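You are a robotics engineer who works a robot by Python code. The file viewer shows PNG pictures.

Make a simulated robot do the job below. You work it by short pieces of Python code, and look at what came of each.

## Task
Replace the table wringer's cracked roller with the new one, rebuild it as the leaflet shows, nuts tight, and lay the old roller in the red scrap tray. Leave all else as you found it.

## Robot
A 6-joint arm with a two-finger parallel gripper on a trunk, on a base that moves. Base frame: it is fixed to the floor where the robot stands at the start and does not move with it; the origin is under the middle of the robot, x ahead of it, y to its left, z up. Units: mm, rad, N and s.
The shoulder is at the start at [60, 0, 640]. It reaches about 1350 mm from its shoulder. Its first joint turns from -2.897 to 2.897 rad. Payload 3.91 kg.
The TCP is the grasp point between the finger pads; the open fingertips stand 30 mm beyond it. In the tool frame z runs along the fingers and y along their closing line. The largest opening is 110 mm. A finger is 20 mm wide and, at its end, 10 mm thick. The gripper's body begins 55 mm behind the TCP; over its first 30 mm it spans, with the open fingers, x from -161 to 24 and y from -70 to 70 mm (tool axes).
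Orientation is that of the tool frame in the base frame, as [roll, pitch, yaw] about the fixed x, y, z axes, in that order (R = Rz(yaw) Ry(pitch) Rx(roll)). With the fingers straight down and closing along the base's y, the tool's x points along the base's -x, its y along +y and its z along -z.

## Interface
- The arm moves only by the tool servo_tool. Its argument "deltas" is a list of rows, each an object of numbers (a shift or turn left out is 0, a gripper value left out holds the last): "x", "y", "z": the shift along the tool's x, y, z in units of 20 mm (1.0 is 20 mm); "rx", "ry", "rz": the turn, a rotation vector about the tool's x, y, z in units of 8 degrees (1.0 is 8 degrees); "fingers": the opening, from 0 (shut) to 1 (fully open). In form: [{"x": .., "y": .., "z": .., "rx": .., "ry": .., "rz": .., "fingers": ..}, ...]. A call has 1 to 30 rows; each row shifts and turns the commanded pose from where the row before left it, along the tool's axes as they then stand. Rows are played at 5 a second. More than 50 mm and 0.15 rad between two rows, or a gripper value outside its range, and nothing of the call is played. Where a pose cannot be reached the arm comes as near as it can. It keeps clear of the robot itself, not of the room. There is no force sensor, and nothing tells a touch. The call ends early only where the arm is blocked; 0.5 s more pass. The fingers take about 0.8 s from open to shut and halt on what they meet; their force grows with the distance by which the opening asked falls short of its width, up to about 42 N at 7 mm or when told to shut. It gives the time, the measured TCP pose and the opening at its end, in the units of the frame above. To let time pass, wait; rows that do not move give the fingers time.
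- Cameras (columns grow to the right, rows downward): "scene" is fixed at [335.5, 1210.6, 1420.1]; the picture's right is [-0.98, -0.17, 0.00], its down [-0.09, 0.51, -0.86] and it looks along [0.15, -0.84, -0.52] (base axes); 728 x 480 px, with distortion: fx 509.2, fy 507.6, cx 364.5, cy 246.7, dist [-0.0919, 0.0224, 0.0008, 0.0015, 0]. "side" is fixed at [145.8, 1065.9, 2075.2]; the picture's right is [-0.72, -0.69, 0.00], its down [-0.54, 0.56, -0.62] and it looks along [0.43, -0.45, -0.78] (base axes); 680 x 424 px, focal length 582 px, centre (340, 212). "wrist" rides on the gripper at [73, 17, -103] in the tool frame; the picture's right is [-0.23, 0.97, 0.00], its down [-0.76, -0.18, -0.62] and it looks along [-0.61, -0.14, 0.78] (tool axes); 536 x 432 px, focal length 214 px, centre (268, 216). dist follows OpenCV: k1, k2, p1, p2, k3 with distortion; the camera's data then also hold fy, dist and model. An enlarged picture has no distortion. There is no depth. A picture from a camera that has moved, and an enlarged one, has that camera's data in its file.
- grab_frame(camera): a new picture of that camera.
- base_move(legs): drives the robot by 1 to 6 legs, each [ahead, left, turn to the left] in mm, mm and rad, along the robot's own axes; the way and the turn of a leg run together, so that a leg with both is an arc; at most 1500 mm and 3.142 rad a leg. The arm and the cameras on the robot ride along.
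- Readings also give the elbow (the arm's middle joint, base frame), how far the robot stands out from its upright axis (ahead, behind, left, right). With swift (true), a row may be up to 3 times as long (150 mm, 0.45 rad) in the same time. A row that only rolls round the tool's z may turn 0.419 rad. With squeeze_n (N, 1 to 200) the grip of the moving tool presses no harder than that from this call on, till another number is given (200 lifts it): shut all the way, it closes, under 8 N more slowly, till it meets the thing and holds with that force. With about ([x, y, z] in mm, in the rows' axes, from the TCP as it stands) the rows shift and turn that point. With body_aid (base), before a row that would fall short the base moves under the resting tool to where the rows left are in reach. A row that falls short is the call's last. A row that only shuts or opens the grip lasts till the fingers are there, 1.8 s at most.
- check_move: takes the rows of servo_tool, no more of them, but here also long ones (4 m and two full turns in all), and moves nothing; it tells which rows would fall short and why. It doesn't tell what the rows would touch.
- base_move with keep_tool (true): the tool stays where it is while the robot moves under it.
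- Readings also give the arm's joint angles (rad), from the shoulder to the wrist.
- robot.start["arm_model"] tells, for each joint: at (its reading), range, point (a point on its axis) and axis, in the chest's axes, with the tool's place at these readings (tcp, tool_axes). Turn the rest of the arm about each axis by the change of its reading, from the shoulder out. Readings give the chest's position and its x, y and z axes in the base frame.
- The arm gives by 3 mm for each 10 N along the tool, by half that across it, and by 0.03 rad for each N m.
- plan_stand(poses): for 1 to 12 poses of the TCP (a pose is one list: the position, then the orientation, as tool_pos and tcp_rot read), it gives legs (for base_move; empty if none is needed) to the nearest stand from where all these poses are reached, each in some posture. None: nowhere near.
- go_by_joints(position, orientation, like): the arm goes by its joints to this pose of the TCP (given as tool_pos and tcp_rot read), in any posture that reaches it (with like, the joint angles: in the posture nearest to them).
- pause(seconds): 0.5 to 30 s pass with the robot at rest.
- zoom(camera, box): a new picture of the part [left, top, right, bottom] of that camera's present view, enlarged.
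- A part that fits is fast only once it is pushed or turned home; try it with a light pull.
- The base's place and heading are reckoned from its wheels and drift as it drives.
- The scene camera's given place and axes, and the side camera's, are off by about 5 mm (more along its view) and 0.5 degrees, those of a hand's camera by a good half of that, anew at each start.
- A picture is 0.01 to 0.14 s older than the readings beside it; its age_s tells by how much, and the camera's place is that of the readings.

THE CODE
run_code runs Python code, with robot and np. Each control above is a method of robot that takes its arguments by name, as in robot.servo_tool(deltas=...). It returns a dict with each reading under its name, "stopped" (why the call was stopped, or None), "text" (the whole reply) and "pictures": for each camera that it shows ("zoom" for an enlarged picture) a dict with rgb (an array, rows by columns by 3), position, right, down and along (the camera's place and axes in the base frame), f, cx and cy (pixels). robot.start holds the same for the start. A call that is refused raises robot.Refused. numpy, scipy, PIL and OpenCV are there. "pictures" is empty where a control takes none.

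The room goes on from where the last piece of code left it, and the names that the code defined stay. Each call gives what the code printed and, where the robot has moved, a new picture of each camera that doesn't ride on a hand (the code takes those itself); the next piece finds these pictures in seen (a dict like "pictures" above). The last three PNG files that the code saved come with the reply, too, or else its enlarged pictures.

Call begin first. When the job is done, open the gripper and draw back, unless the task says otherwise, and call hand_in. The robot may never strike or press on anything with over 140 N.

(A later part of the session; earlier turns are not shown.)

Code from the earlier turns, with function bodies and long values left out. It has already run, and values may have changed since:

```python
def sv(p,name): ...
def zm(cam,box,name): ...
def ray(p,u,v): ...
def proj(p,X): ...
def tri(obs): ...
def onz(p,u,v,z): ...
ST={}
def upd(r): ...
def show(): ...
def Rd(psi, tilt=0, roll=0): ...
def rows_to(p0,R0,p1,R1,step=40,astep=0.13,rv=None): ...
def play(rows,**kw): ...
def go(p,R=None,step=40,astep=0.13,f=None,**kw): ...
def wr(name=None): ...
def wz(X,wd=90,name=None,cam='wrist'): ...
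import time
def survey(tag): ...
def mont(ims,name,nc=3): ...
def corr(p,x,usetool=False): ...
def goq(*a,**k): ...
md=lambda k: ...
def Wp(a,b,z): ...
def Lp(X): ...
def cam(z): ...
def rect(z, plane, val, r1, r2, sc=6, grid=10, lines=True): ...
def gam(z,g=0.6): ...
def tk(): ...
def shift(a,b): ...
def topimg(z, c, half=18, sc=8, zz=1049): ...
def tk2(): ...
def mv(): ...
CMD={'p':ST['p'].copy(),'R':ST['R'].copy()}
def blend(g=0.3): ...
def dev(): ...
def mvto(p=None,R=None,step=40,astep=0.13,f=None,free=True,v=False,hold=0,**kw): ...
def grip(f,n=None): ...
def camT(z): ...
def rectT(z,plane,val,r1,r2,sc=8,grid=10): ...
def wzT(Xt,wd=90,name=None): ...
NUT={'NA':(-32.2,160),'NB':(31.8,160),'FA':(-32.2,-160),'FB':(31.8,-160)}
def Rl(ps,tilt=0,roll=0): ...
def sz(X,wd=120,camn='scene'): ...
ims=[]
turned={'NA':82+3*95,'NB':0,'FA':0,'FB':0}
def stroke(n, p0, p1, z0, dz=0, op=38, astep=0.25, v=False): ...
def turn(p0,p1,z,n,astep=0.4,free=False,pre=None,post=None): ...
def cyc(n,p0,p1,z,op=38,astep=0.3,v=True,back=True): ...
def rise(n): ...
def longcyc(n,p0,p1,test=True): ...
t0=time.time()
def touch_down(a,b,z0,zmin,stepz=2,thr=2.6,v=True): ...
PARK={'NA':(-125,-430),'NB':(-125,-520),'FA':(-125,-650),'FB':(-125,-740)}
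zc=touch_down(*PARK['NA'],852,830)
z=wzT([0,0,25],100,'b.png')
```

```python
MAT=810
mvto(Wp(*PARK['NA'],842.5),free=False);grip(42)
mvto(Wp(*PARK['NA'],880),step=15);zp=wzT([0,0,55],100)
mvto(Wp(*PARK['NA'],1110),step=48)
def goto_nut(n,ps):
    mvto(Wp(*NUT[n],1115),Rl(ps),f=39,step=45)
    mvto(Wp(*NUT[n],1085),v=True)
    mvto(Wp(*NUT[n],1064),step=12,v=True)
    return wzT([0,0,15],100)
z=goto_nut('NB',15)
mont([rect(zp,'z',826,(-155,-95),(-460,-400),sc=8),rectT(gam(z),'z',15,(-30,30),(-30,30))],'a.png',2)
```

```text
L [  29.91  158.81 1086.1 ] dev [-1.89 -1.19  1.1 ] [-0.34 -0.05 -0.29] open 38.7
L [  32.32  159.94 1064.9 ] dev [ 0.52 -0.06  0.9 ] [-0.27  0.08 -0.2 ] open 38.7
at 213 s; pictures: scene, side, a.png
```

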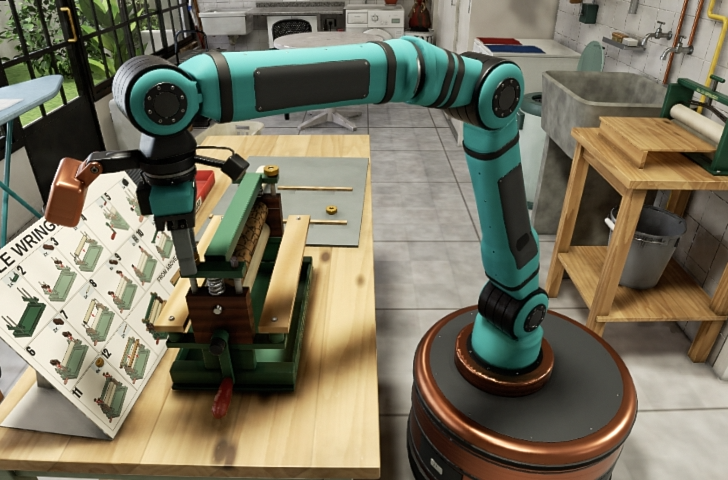

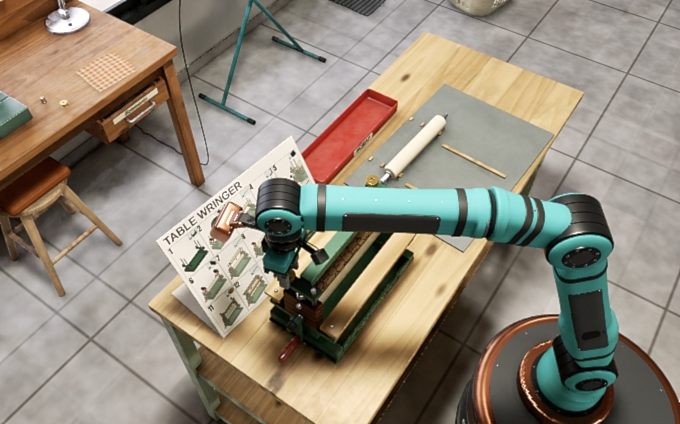

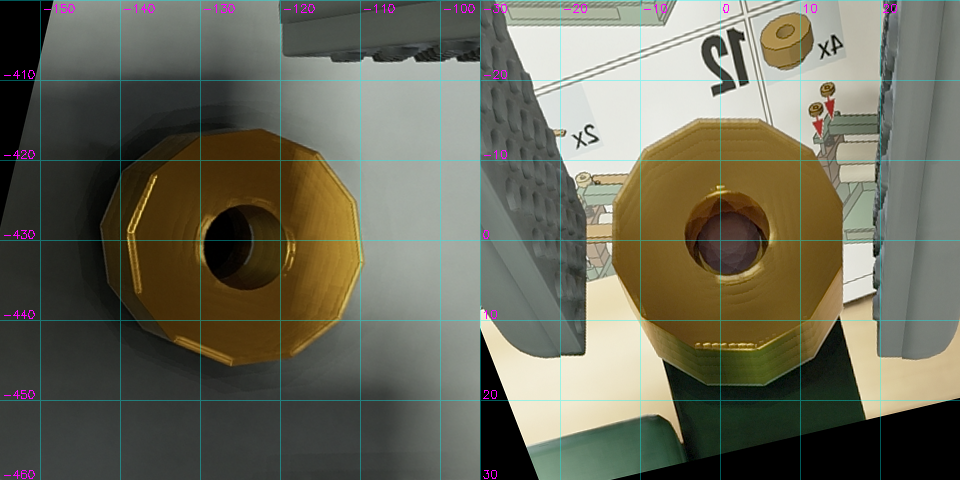

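```python
def breakaway(n,p0,p1):
    print(grip(0),dev())
    for ps in (3,6,10):
        d=mvto(R=Rl(p0+ps),free=False);print(ps,d[1],ST['o'])
    turn(p0+10,p1,CMD['p'][2],n,0.25);turned[n]+=p1-p0
    turn(p1,p1-90,CMD['p'][2],n,free=True,pre=[{'fingers':38/110}])
t0=time.time()
breakaway('NB',15,88)
for k in range(11): cyc('NB',-4,86,1064.3+0.25*k)
print(time.time()-t0)
mont([sz(Wp(0,160,1035))['rgb']],'a.png',1)
```

```text
27.9 (array([-0.37, -0.23,  0.13]), array([ 0.24, -0.01,  0.6 ]))
3 [ 0.1  -0.03  0.25] 27.0
6 [ 0.18 -0.36  0.17] 27.2
10 [ 0.15 -0.25 -0.1 ] 26.8
NB 163 open 26.8 dev [ 0.4   0.46 -0.6 ] [ 0.53  0.17 -0.08] [ 1.18 -0.98  0.3 ]
NB 253 open 26.9 dev [0.27 1.5  1.65] [ 0.45 -0.07 -0.14] [ 1.72 -0.77 -0.05]
NB 343 open 26.9 dev [0.47 0.25 0.3 ] [ 0.17 -0.05  0.09] [-0.91 -0.74  0.8 ]
NB 433 open 26.8 dev [0.98 0.88 0.05] [0.23 0.08 0.03] [-0.18 -1.27  0.05]
NB 523 open 26.7 dev [ 0.55  0.13 -0.8 ] [0.   0.03 0.26] [ 1.15 -1.79 -0.3 ]
NB 613 open 27.2 dev [ 0.72 -0.1   0.85] [0.   0.03 0.32] [ 0.43 -1.26  0.05]
NB 703 open 27.1 dev [1.05 0.05 0.3 ] [-0.05  0.04  0.43] [-1.42  1.06 -0.1 ]
NB 793 open 26.9 dev [ 0.52 -0.06  1.35] [-0.05  0.04  0.43] [-0.78  0.65 -0.25]
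NB 883 open 27.0 dev [-0.25 -1.05 -0.4 ] [0.   0.03 0.26] [-0.28 -0.64 -0.1 ]
NB 973 open 26.9 dev [ 0.46  0.15 -0.15] [-0.04  0.21  0.26] [ 0.75 -0.51 -0.65]
NB 1063 open 27.0 dev [0.64 0.02 0.2 ] [-0.18 -0.08  0.26] [0.75 0.1  0.7 ]
118.28923678398132
at 266 s; pictures: scene, side, a.png
```

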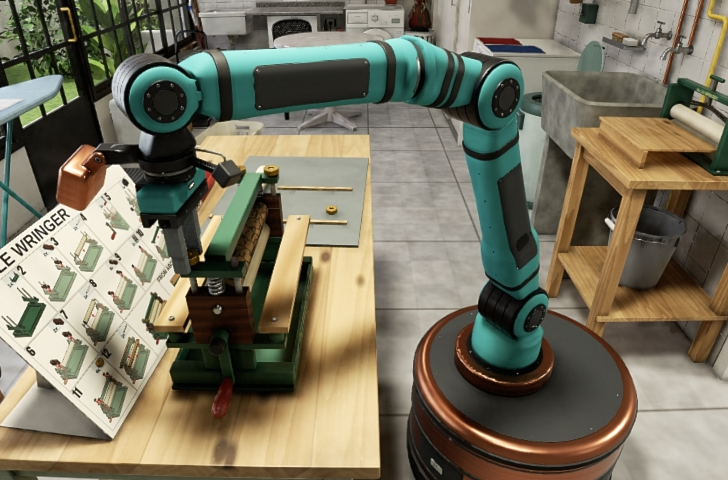

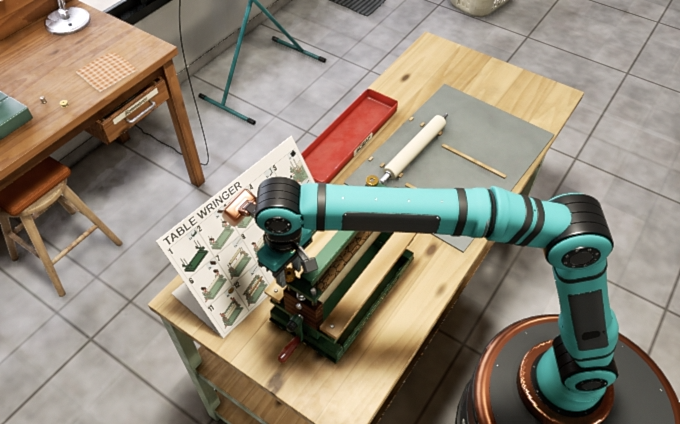

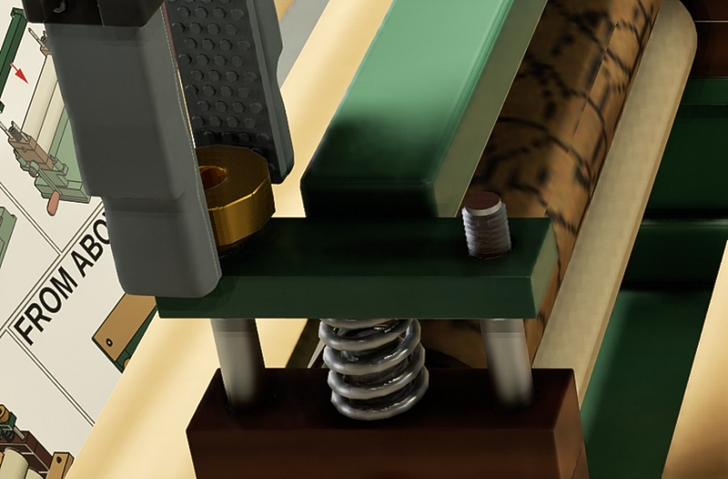

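```python
def finish_off(n,pcur,p0,p1):
    mvto(Wp(*NUT[n],1073.5),v=True)
    turn(pcur,p0,1073.5,n,free=True)
    ok=False
    for k in range(4):
        if longcyc(n,p0,p1): ok=True;break
    assert ok
    mvto(Wp(*NUT[n],1090),step=6,free=False,v=True)
    mvto(Wp(*NUT[n],1118),step=15,v=True)
    turn(p1,45,1118,n,0.35,free=True)
    z=wzT([0,0,25],100)
    return z
z=finish_off('NB',-4,-124,176)
mont([sz(Wp(0,160,1055))['rgb'],rectT(gam(z),'z',17,(-30,30),(-30,30))],'a.png',2);show()
```

```text
L [  30.05  160.91 1074.8 ] dev [-1.75  0.91  1.3 ] [-0.23  0.11  0.15] open 37.9
NB 1363 rise 5.6 open 28.3 dev [-0.33 -1.55  2.  ] [-0.04 -0.11  0.33] pull [-0.11 -1.48 -4.4 ] up 0.0
NB 1663 rise 6.8 open 28.6 dev [ 0.37  0.87 -1.2 ] [-0.27 -0.04 -0.02] pull [-1.44  0.36  0.4 ] up 8.0
L [  32.39  160.33 1089.1 ] dev [ 0.59  0.33 -0.9 ] [-0.27 -0.04 -0.02] open 28.6
L [  30.54  160.83 1118.6 ] dev [-1.26  0.83  0.6 ] [-0.27 -0.04 -0.02] open 28.6
t 287.0 p [ 671.8  670.5 1119.7] rot [3.139, 0.003, -2.191] open 28.6 q [-0.77  0.28  0.    1.13  0.    1.72 -0.18]
at 287 s; pictures: scene, side, a.png
```

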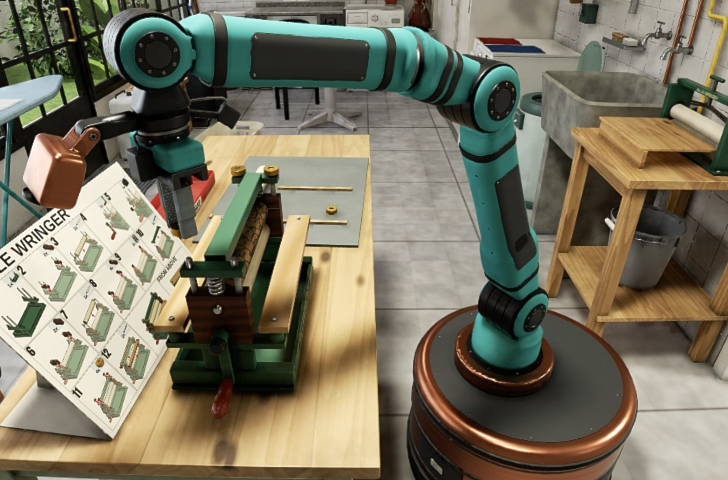

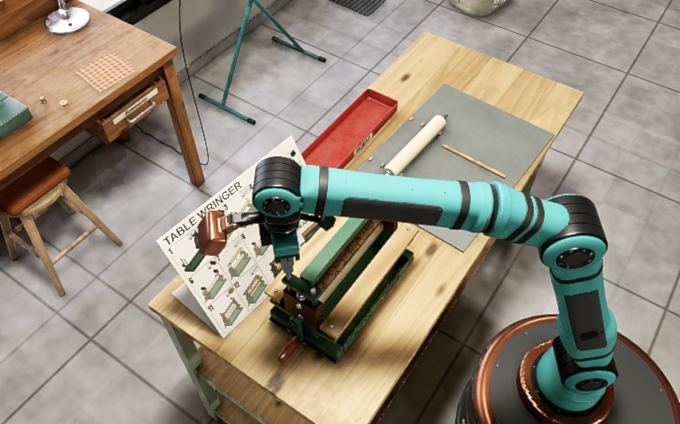

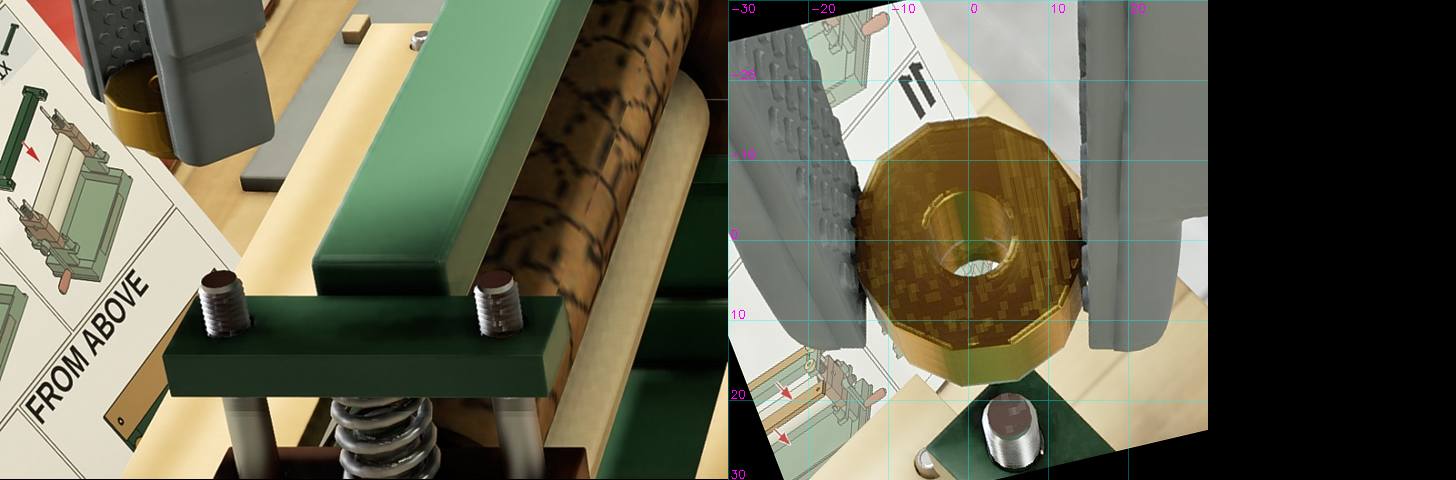

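```python
def park_nut(n):
    mvto(Wp(-60,-260,1120),Rl(20),step=45)
    mvto(Wp(*PARK[n],1000),Rl(0),step=45)
    mvto(Wp(*PARK[n],875),step=40)
    mvto(Wp(*PARK[n],850),step=10)
    zc=touch_down(*PARK[n],848,832,v=False);print('contact',zc);assert zc
    mvto(Wp(*PARK[n],zc-0.7),free=False);grip(42)
    mvto(Wp(*PARK[n],880),step=15);zp=wzT([0,0,55],100)
    mvto(Wp(*PARK[n],1110),step=48)
    a,b=PARK[n]
    return rect(zp,'z',826,(a-30,a+30),(b-30,b+30),sc=8)
im=park_nut('NB')
z=goto_nut('FA',15)
mont([im,rectT(gam(z),'z',15,(-30,30),(-30,30))],'a.png',2);show()
```

```text
contact 842.6
L [ -31.79 -160.43 1085.2 ] dev [ 0.41 -0.43  0.2 ] [-0.1   0.14  0.07] open 38.5
L [ -30.71 -160.6  1063.8 ] dev [ 1.49 -0.6  -0.2 ] [-0.07  0.1   0.05] open 38.5
t 305.6 p [ 661.7  343.6 1063.8] rot [-3.14, -0.004, -2.717] open 38.5 q [-0.36 -0.05  0.    1.64 -0.    1.55 -0.07]
at 306 s; pictures: scene, side, a.png
```

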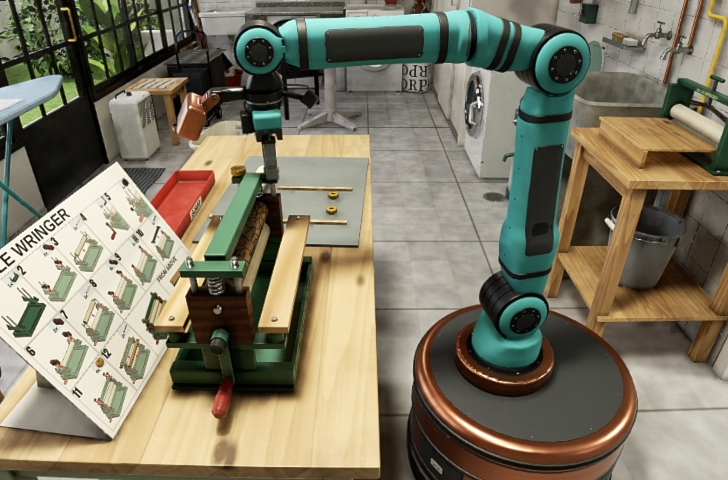

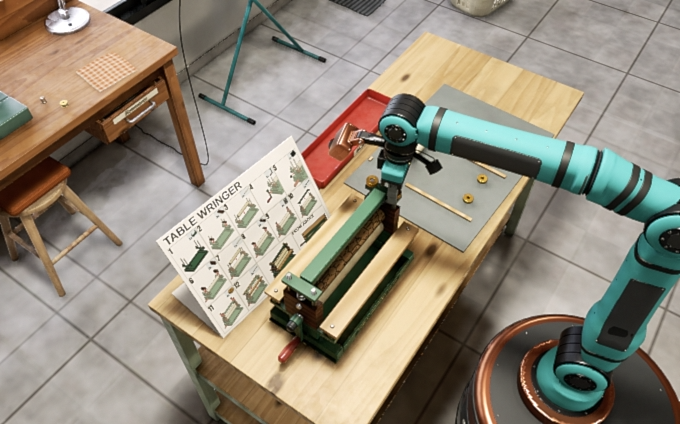

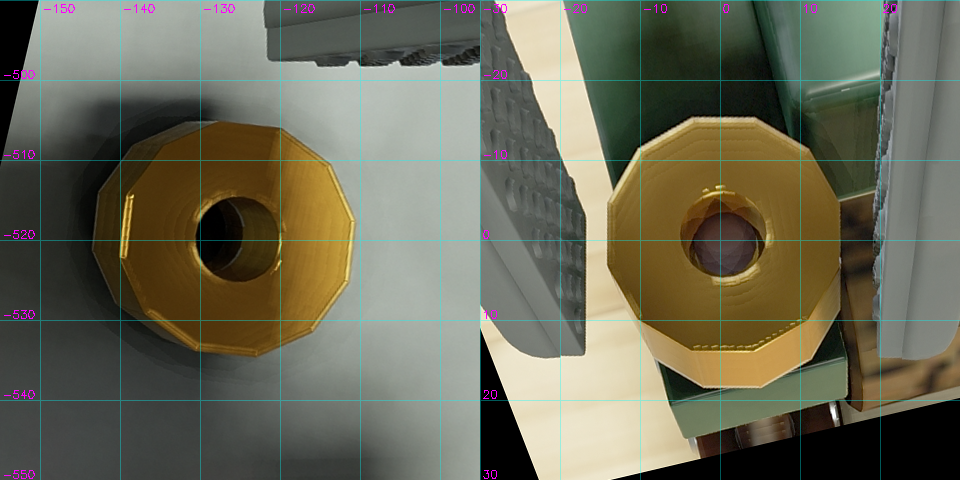

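```python
breakaway('FA',15,88)
for k in range(11): cyc('FA',-4,86,1064.3+0.25*k)
z=finish_off('FA',-4,-124,176)
mont([sz(Wp(0,-160,1055))['rgb'],rectT(gam(z),'z',17,(-30,30),(-30,30))],'a.png',2);show()
```

```text
28.0 (array([ 0.91,  0.  , -0.14]), array([-0.07,  0.12,  0.03]))
3 [-0.09 -0.03 -0.21] 27.0
6 [-0.   -0.25 -0.4 ] 26.9
10 [-0.11 -0.11 -0.45] 26.9
FA 163 open 27.1 dev [-0.3   0.19 -1.  ] [ 0.27 -0.28 -0.26] [-0.6   0.24 -1.3 ]
FA 253 open 27.1 dev [-0.35 -0.1  -1.15] [-0.01 -0.09 -0.03] [ 0.31 -0.41 -1.05]
FA 343 open 27.0 dev [ 0.83  0.31 -0.2 ] [ 0.12  0.08 -0.14] [ 1.95 -0.27 -1.7 ]
FA 433 open 26.6 dev [ 0.02  0.95 -1.05] [ 0.05 -0.15  0.2 ] [ 0.04 -0.17 -1.85]
FA 523 open 27.0 dev [-0.11  0.16 -1.7 ] [0.01 0.15 0.09] [-0.25 -0.73 -0.1 ]
FA 613 open 26.9 dev [-0.32 -0.51 -0.15] [ 0.12  0.14 -0.08] [-0.37 -0.2  -0.55]
FA 703 open 26.7 dev [-0.5  -0.99 -0.5 ] [-0.13 -0.2   0.14] [-0.13 -1.25 -0.6 ]
FA 793 open 26.9 dev [-0.35 -0.71 -0.45] [-0.22  0.11 -0.09] [0.53 0.97 0.55]
FA 883 open 27.1 dev [0.55 1.07 0.6 ] [0.01 0.15 0.09] [0.07 0.64 0.2 ]
FA 973 open 26.8 dev [0.53 0.97 0.35] [0.01 0.09 0.32] [0.45 1.09 0.25]
FA 1063 open 27.1 dev [0.56 1.17 0.3 ] [0.01 0.15 0.14] [-1.45 -1.24  0.1 ]
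L [ -32.55 -160.71 1074.  ] dev [-0.35 -0.71  0.5 ] [ 0.07 -0.01  0.06] open 37.9
FA 1363 rise 5.6 open 27.0 dev [-0.93  0.7  -0.3 ] [0.16 0.1  0.1 ] pull [-0.8   0.88 -6.6 ] up 0.1
FA 1663 rise 6.8 open 28.8 dev [0.52 0.87 1.3 ] [-0.17 -0.39  0.5 ] pull [ 0.14 -0.18 -0.3 ] up 4.8
L [ -33.08 -160.22 1091.2 ] dev [-0.88 -0.22  1.2 ] [-0.13  0.3   0.1 ] open 28.8
L [ -31.63 -160.05 1119.  ] dev [ 0.57 -0.05  1.  ] [-0.13  0.3   0.1 ] open 28.8
t 379.9 p [ 659.2  344.9 1118.3] rot [-3.14, -0.001, -2.196] open 28.8 q [-0.36 -0.05  0.    1.54 -0.    1.65 -0.59]
at 380 s; pictures: scene, side, a.png
```

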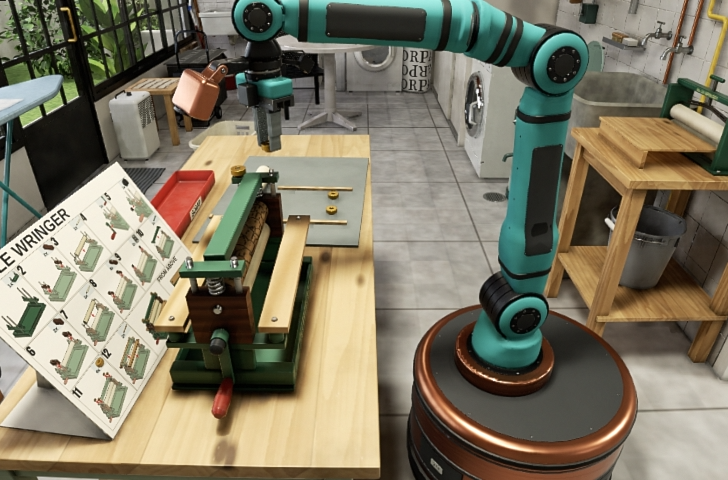

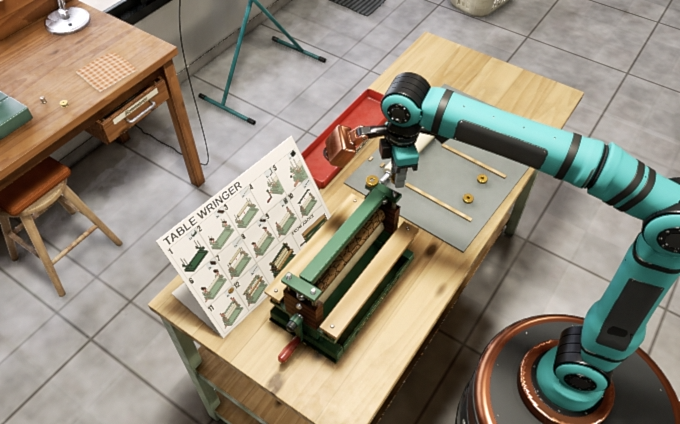

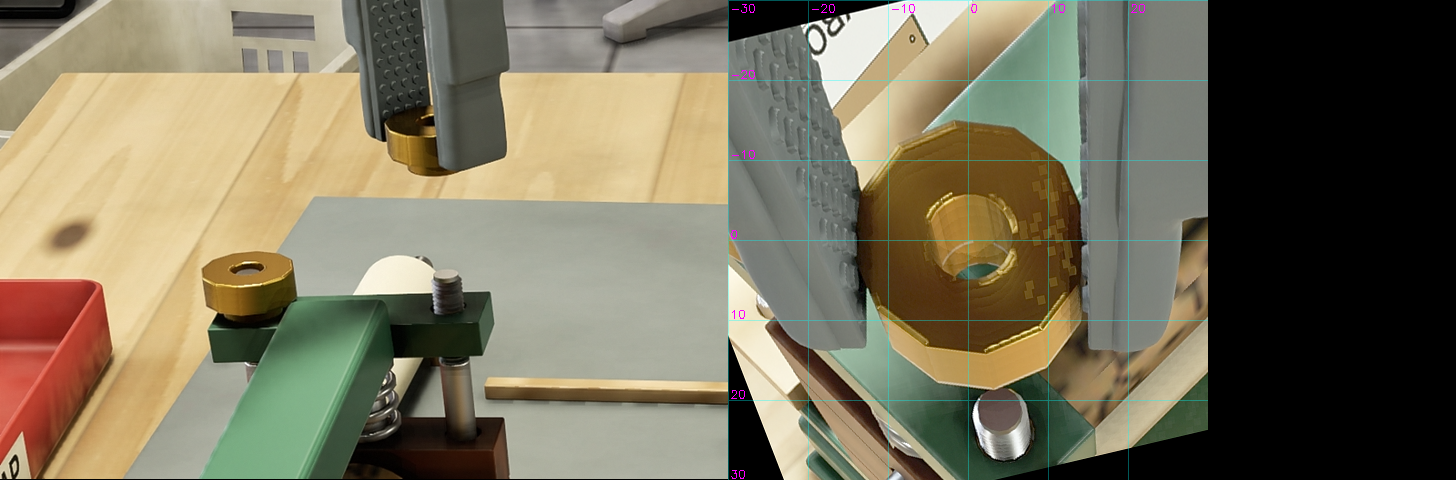

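```python
im=park_nut('FA')
z=goto_nut('FB',-75)
mont([im,rectT(gam(z),'z',15,(-30,30),(-30,30))],'a.png',2);show()
```

```text
contact 843.6
L [  31.34 -160.96 1084.2 ] dev [-0.46 -0.96 -0.8 ] [-0.15 -0.06  0.01] open 38.7
L [  29.76 -160.1  1062.4 ] dev [-2.04 -0.1  -1.6 ] [-0.14  0.08  0.01] open 38.7
t 398.1 p [ 721.3  353.8 1062.4] rot [-3.14, 0.004, 1.994] open 38.7 q [-0.34  0.05  0.    1.54 -0.    1.56  1.48]
at 398 s; pictures: scene, side, a.png
```

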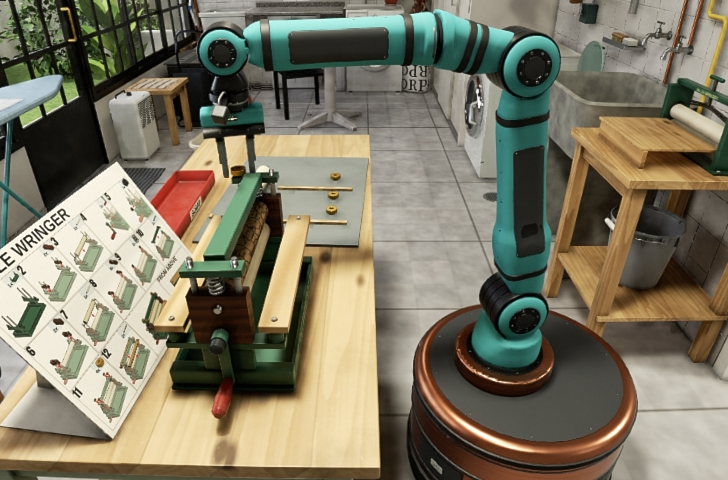

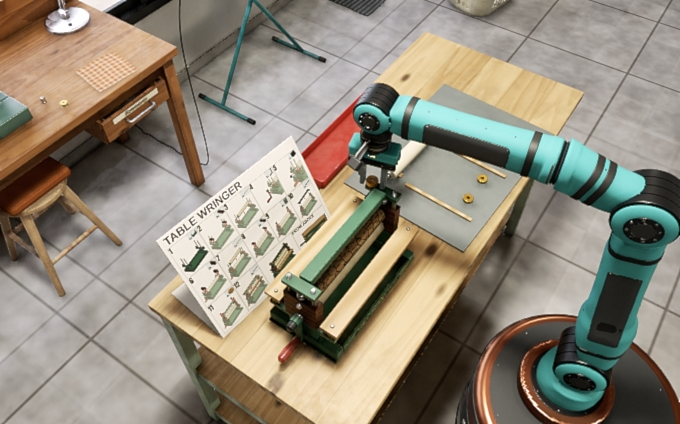

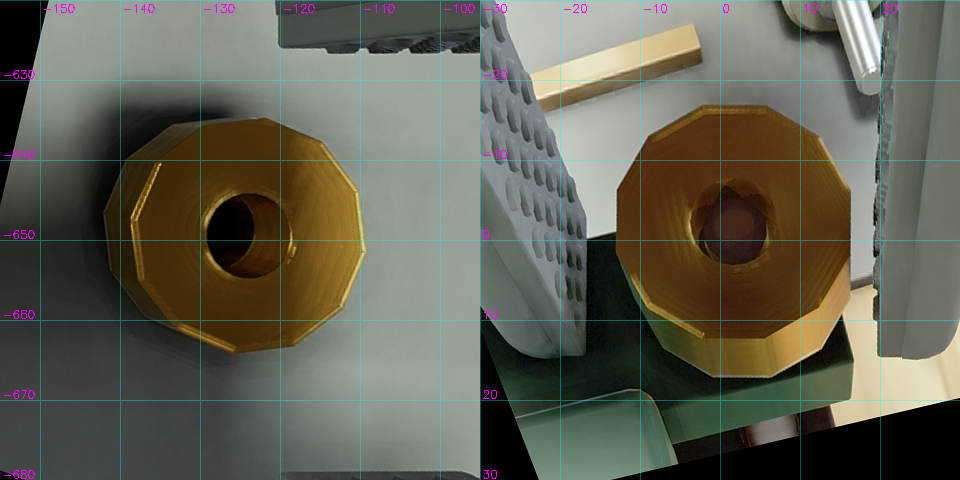

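```python
mvto(Wp(*NUT['FB'],1064.3),v=True);mvto(Wp(*NUT['FB'],1064.3),v=True)
breakaway('FB',-75,3)
for k in range(11): cyc('FB',-87,3,1064.3+0.25*k)
z=finish_off('FB',-87,-147,153)
mont([sz(Wp(0,-160,1055))['rgb'],rectT(gam(z),'z',17,(-30,30),(-30,30))],'a.png',2);show()
```

```text
L [  31.73 -160.42 1063.9 ] dev [-0.07 -0.42 -0.4 ] [-0.1   0.05  0.01] open 38.7
L [  31.7  -160.01 1064.1 ] dev [-0.1  -0.01 -0.2 ] [-0.07  0.04  0.  ] open 38.7
26.9 (array([-0.33,  2.17, -0.84]), array([-0.05,  0.03,  0.  ]))
3 [-0.06  0.01 -0.17] 26.9
6 [-0.14  0.04 -0.25] 26.8
10 [-0.04  0.08 -0.18] 26.8
FB 168 open 26.9 dev [-0.55  0.37 -0.4 ] [0.19 0.24 0.12] [ 0.22  0.14 -1.  ]
FB 258 open 27.0 dev [ 0.29 -0.07 -0.85] [0.14 0.24 0.12] [-0.23 -0.19 -0.35]
FB 348 open 26.8 dev [-0.06  0.29 -0.2 ] [0.03 0.06 0.47] [-1.14 -0.14 -0.7 ]
FB 438 open 27.0 dev [0.73 0.77 0.35] [-0.03 -0.06  0.12] [-0.55  0.98  0.05]
FB 528 open 26.9 dev [ 1.3  -0.74  0.3 ] [-0.04  0.11  0.07] [-0.88  0.83  0.3 ]
FB 618 open 26.9 dev [-0.86  0.93  0.35] [-0.08 -0.23  0.12] [-0.1  -0.61  0.05]
FB 708 open 26.7 dev [ 0.06 -0.24  0.2 ] [-0.1   0.17  0.29] [ 0.06 -0.24 -0.3 ]
FB 798 open 26.9 dev [-0.04 -0.22 -0.05] [-0.04  0.17  0.29] [1.52 1.25 0.35]
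FB 888 open 27.0 dev [0.39 0.52 1.1 ] [-0.16  0.22  0.52] [ 1.   -0.08 -0.7 ]
FB 978 open 26.9 dev [ 0.55  0.29 -0.45] [-0.27  0.16  0.18] [0.35 0.33 1.25]
FB 1068 open 26.9 dev [0.82 0.05 1.5 ] [-0.15  0.11  0.41] [ 0.49 -0.71 -1.  ]
L [  31.46 -159.56 1073.6 ] dev [-0.34  0.44  0.1 ] [-0.13 -0.02  0.31] open 37.9
FB 1368 rise 5.6 open 28.5 dev [-1.04 -0.16  0.7 ] [0.16 0.11 0.24] pull [-0.73 -0.11 -5.6 ] up 0.1
FB 1668 rise 6.8 open 26.9 dev [-0.02 -0.12  2.1 ] [0.26 0.19 0.24] pull [-1.06 -0.26 -1.9 ] up 2.4
L [  33.75 -159.22 1089.5 ] dev [ 1.95  0.78 -0.5 ] [ 0.16 -0.02  0.18] open 26.9
L [  32.34 -160.41 1117.4 ] dev [ 0.54 -0.41 -0.6 ] [ 0.21 -0.04  0.18] open 26.9
t 471.3 p [ 724.2  354.  1117.7] rot [-3.141, 0.0, -2.196] open 26.9 q [-0.34  0.06  0.    1.42  0.    1.66 -0.61]
at 471 s; pictures: scene, side, a.png
```

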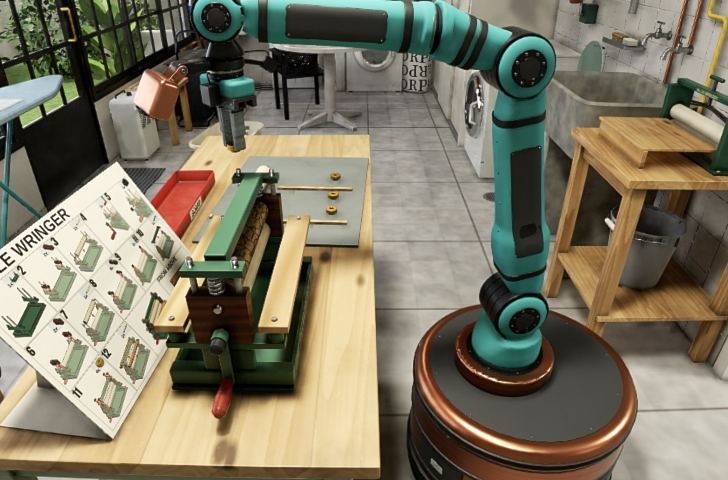

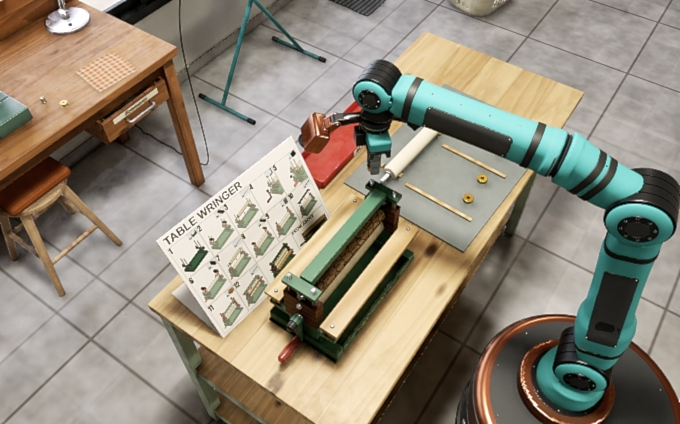

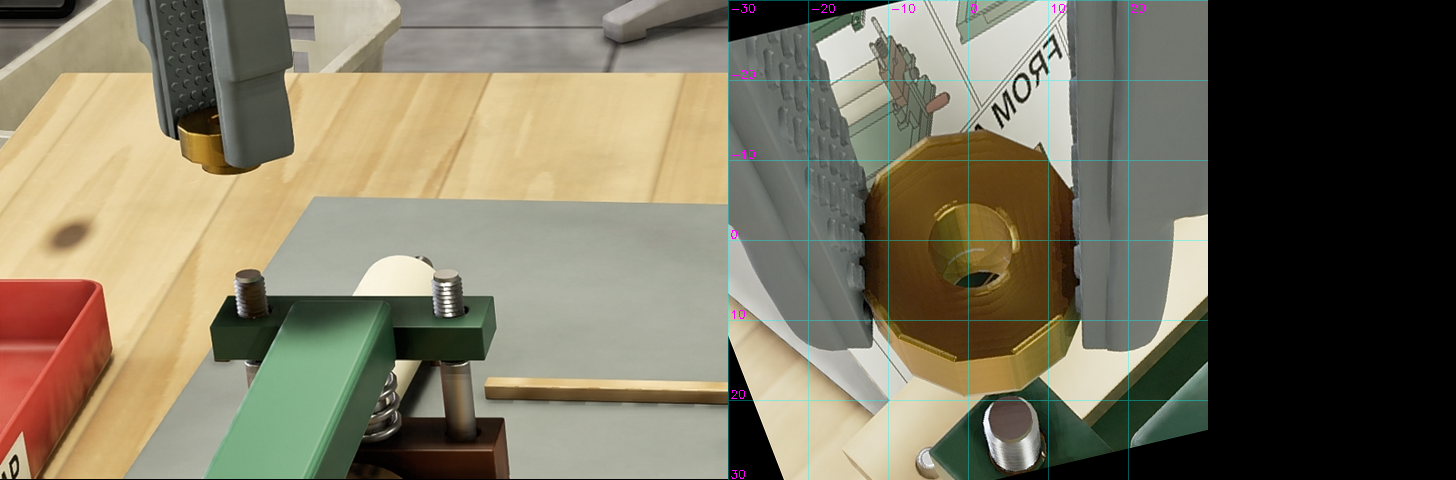

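```python
im=park_nut('FB')
sv_=[]
mvto(Wp(0,-230,1120),Rl(-90),f=110,step=45)
mvto(Wp(0,-215,1100),v=True);sv_.append(wz(Wp(0,-160,1040),170))
mvto(Wp(0,95,1110),v=True);mvto(Wp(0,95,1100),v=True);sv_.append(wz(Wp(0,160,1040),170))
mont([rect(gam(sv_[0]),'z',1033,(-50,50),(-185,-135),sc=8),rect(gam(sv_[1]),'z',1033,(-50,50),(135,185),sc=8),rect(gam(sv_[0]),'z',1048,(-50,50),(-185,-135),sc=8),rect(gam(sv_[1]),'z',1048,(-50,50),(135,185),sc=8),im],'a.png',2)
```

```text
contact 844.0
L [   0.4  -214.19 1101.  ] dev [0.4  0.81 1.  ] [ 0.09  0.02 -0.08] open 110.1
L [  -2.23   94.43 1108.1 ] dev [-2.23 -0.57 -1.9 ] [-0.11  0.07 -0.05] open 110.1
L [  -0.13   94.29 1098.4 ] dev [-0.13 -0.71 -1.6 ] [ 0.04  0.05 -0.04] open 110.1
at 492 s; pictures: scene, side, a.png
```

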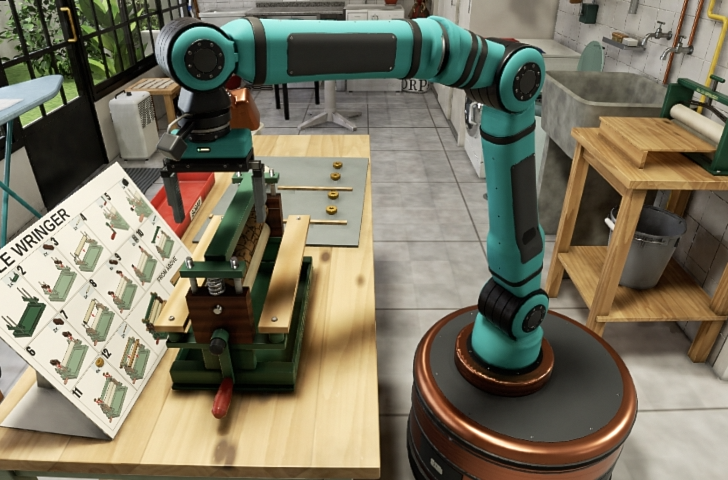

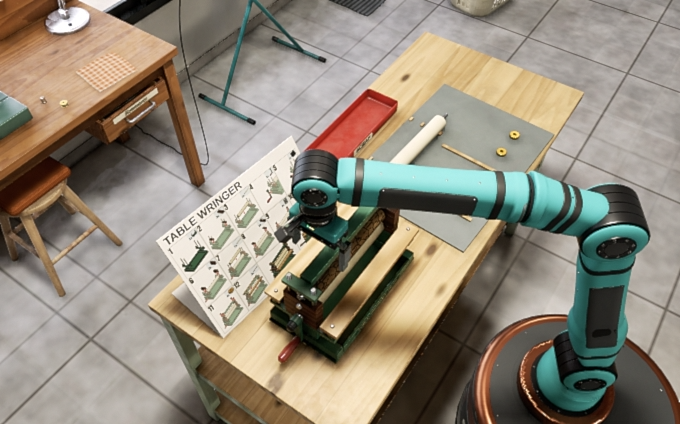

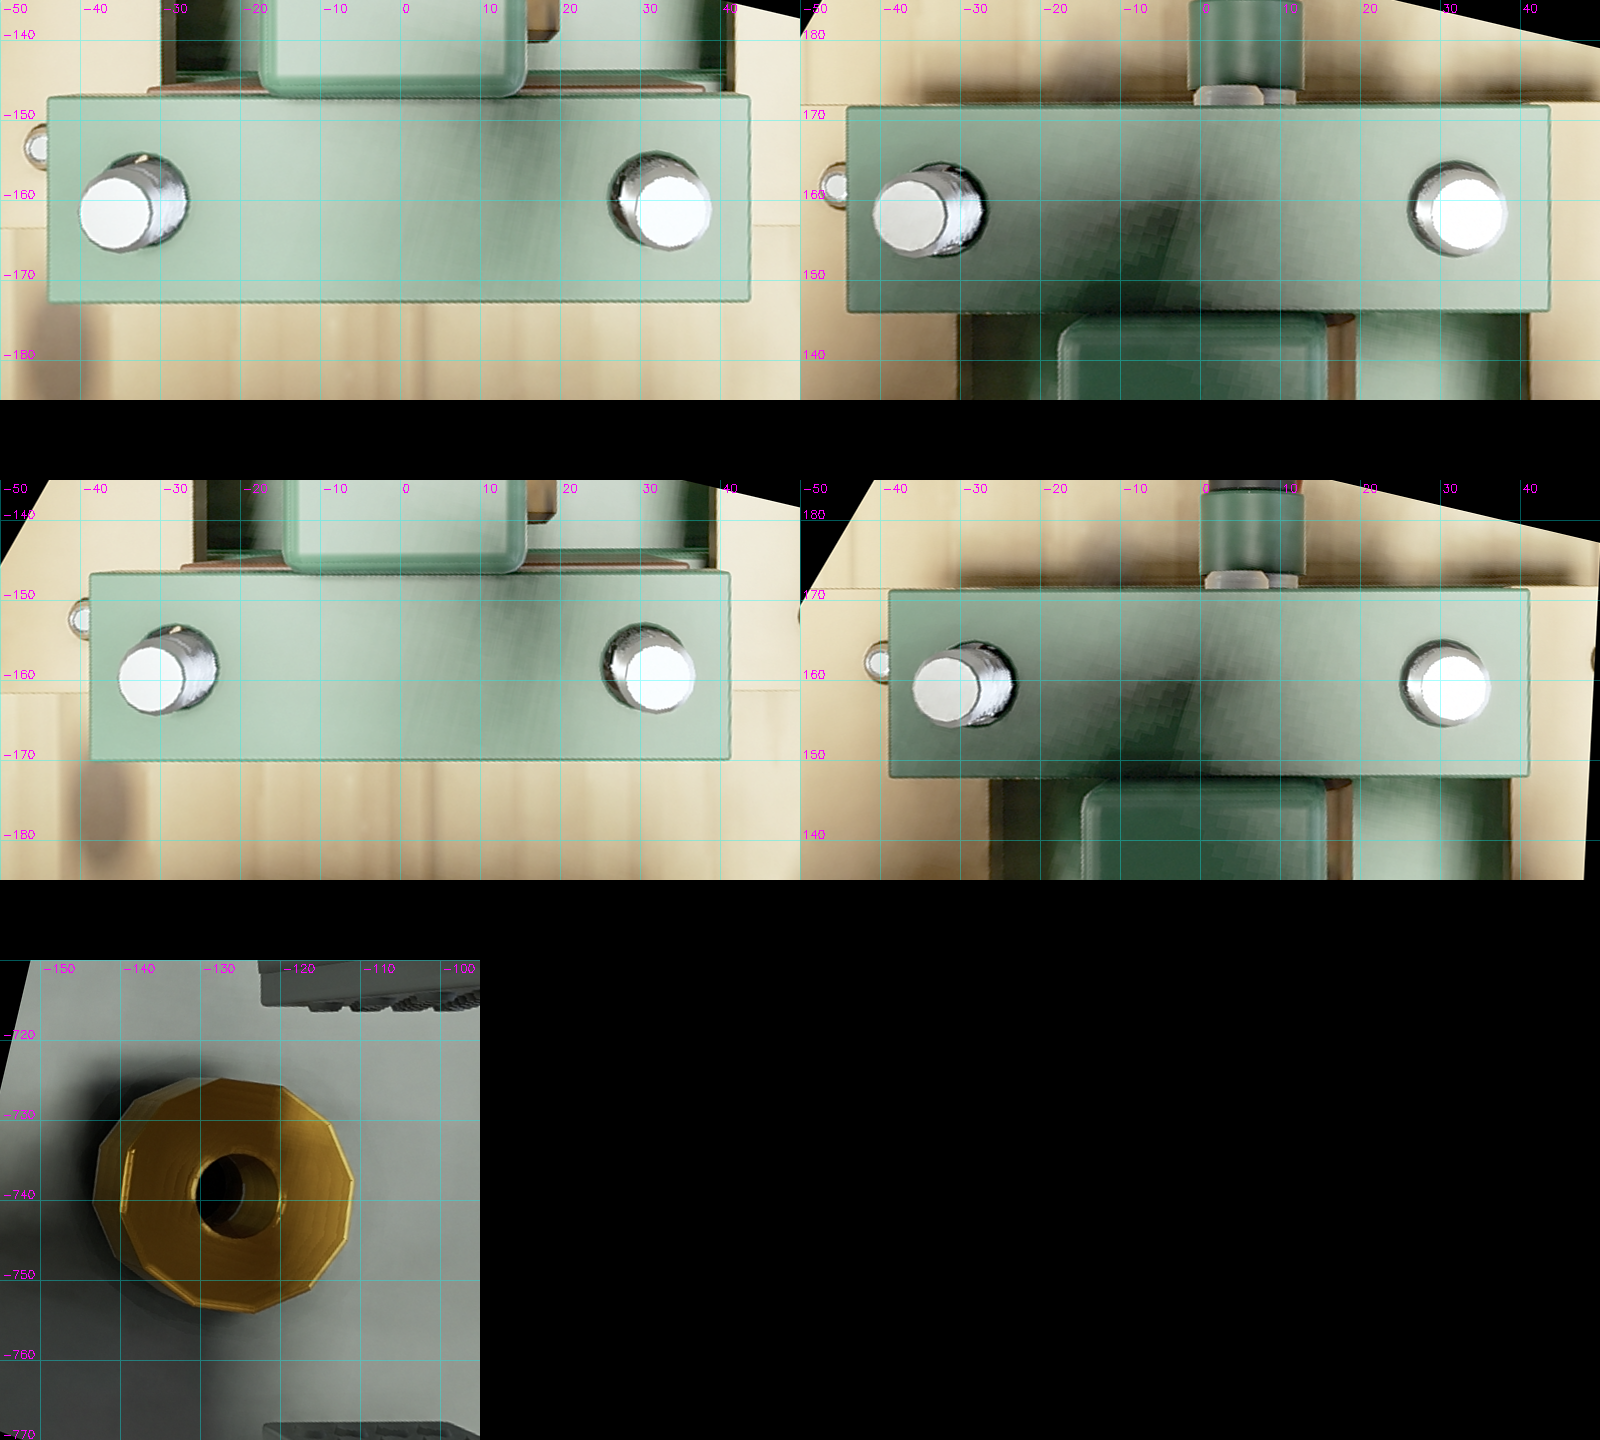

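```python
def fixviews(zc=1040):
    return [sz(Wp(0,160,zc)),sz(Wp(0,-160,zc)),sz(Wp(0,160,zc),114,'side'),sz(Wp(0,-160,zc),114,'side')]
def mshow(vs,name,nc=2): mont([v['rgb'] for v in vs],name,nc)
REF={}
mvto(Wp(0,0,1095),Rl(-90),f=46,v=True)
mvto(Wp(-0.2,0,1075),v=True)
mvto(Wp(-0.2,0,1050),step=10,v=True);mvto(Wp(-0.2,0,1050),v=True)
print(grip(0),dev())
REF['bar0']=fixviews();REF['bar0w']=wr()
for z in (1053,1056,1060,1066):
    mvto(Wp(-0.2,0,z),step=3,free=False,v=True)
v=fixviews();mshow(v,'a.png')
```

```text
L [   1.02   -1.53 1093.8 ] dev [ 1.02 -1.53 -1.2 ] [ 0.17 -0.09  0.06] open 46.1
L [  -0.42    0.83 1075.1 ] dev [-0.22  0.83  0.1 ] [-0.17 -0.18  0.04] open 46.1
L [  -1.05    0.73 1050.5 ] dev [-0.85  0.73  0.5 ] [-0.12 -0.13  0.03] open 46.1
L [  -1.16    0.64 1050.8 ] dev [-0.96  0.64  0.8 ] [-0.08 -0.09  0.02] open 46.1
31.9 (array([ 0.32, -0.93, -0.04]), array([-0.06,  0.05,  0.02]))
L [   0.09   -0.98 1050.3 ] dev [ 0.29 -0.98 -2.7 ] [-0.06  0.05 -0.1 ] open 31.9
L [  -1.12   -0.37 1053.2 ] dev [-0.92 -0.37 -2.8 ] [-0.11  0.05  0.02] open 31.9
L [  -0.4    -0.29 1059.2 ] dev [-0.2  -0.29 -0.8 ] [-0.11  0.05 -0.1 ] open 31.9
L [  -1.01   -0.29 1065.5 ] dev [-0.81 -0.29 -0.5 ] [-0.11  0.05  0.02] open 31.9
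at 499 s; pictures: scene, side, a.png
```

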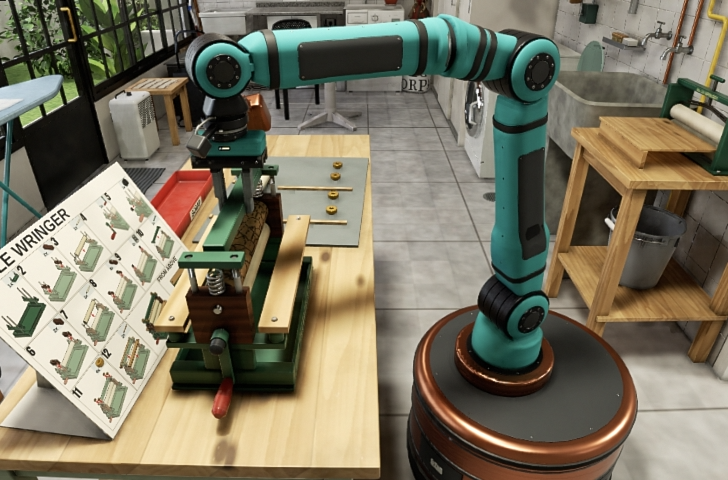

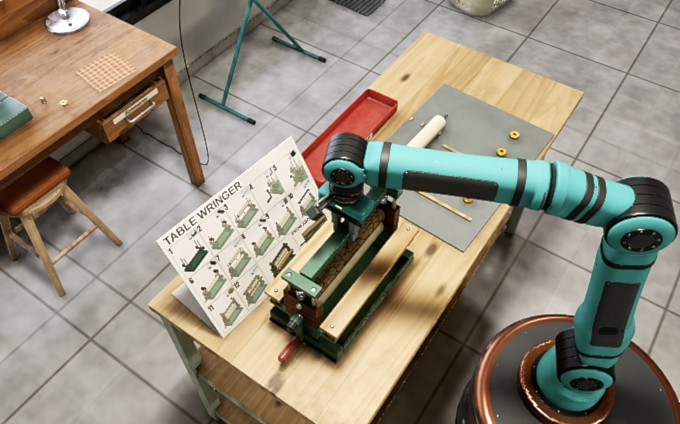

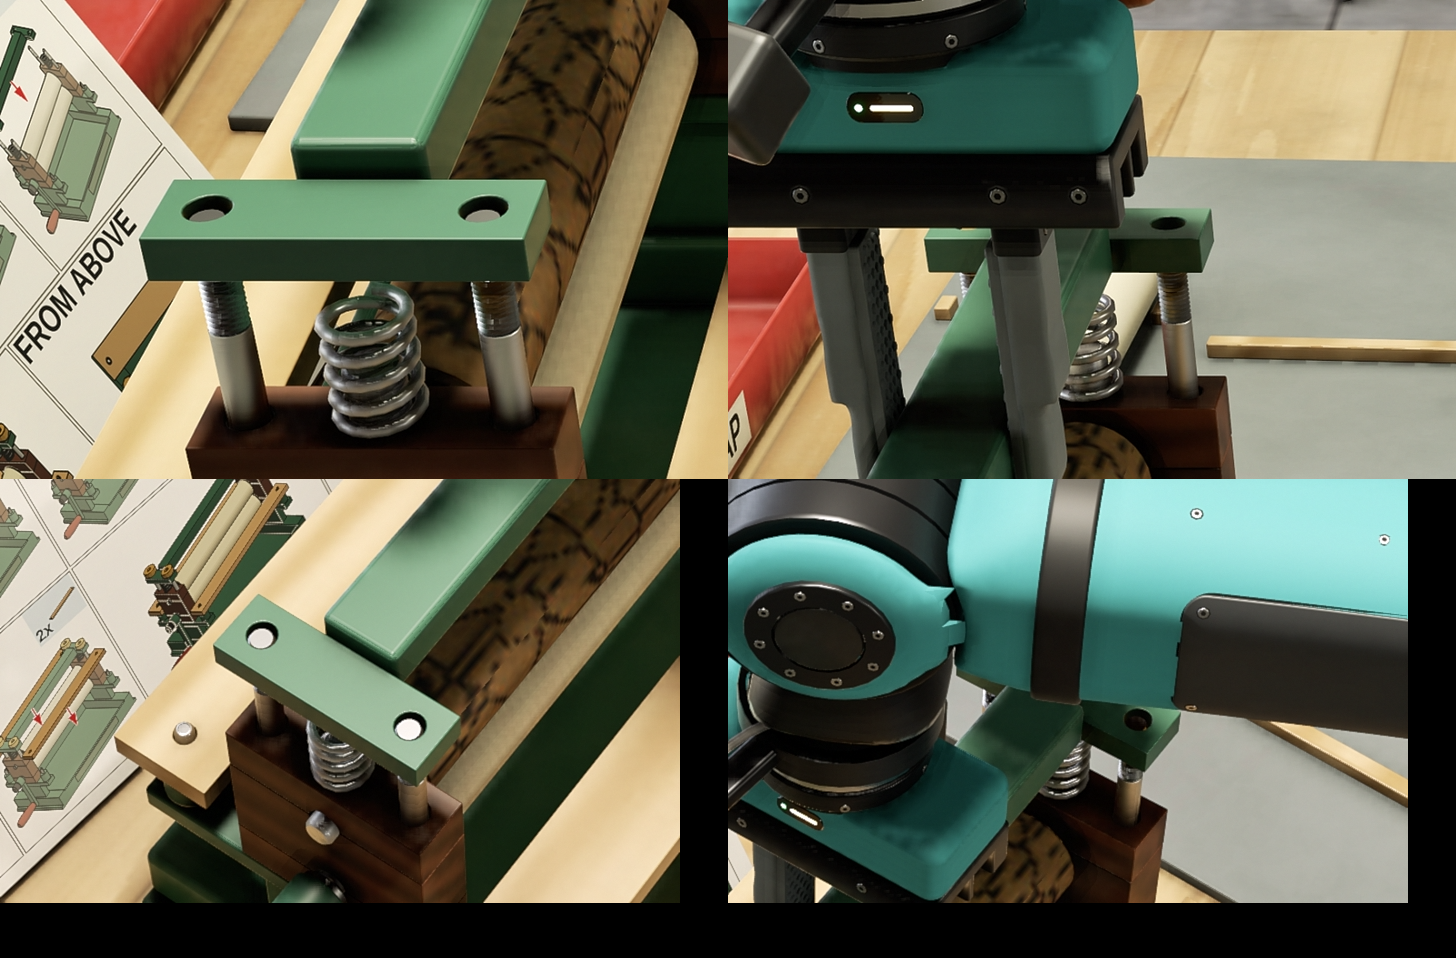

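```python
REF['bar16']=v
for z in (1074,1081):
    mvto(Wp(-0.2,0,z),step=3,free=False,v=True);REF['bar%d'%(z-1050)]=fixviews()
REF['bar31w']=wr()
mshow(REF['bar31'],'a.png')
mvto(Wp(-0.2,0,1130),step=15,v=True)
mshow(fixviews(1060),'b.png')
```

```text
L [   0.39    0.19 1074.  ] dev [0.59 0.19 0.  ] [-0.11  0.05  0.02] open 31.9
L [   0.39    0.19 1080.8 ] dev [ 0.59  0.19 -0.2 ] [-0.11  0.05  0.02] open 31.9
L [   0.47   -0.53 1131.6 ] dev [ 0.67 -0.53  1.6 ] [-0.11  0.05  0.02] open 31.9
at 502 s; pictures: scene, side, a.png, b.png
```

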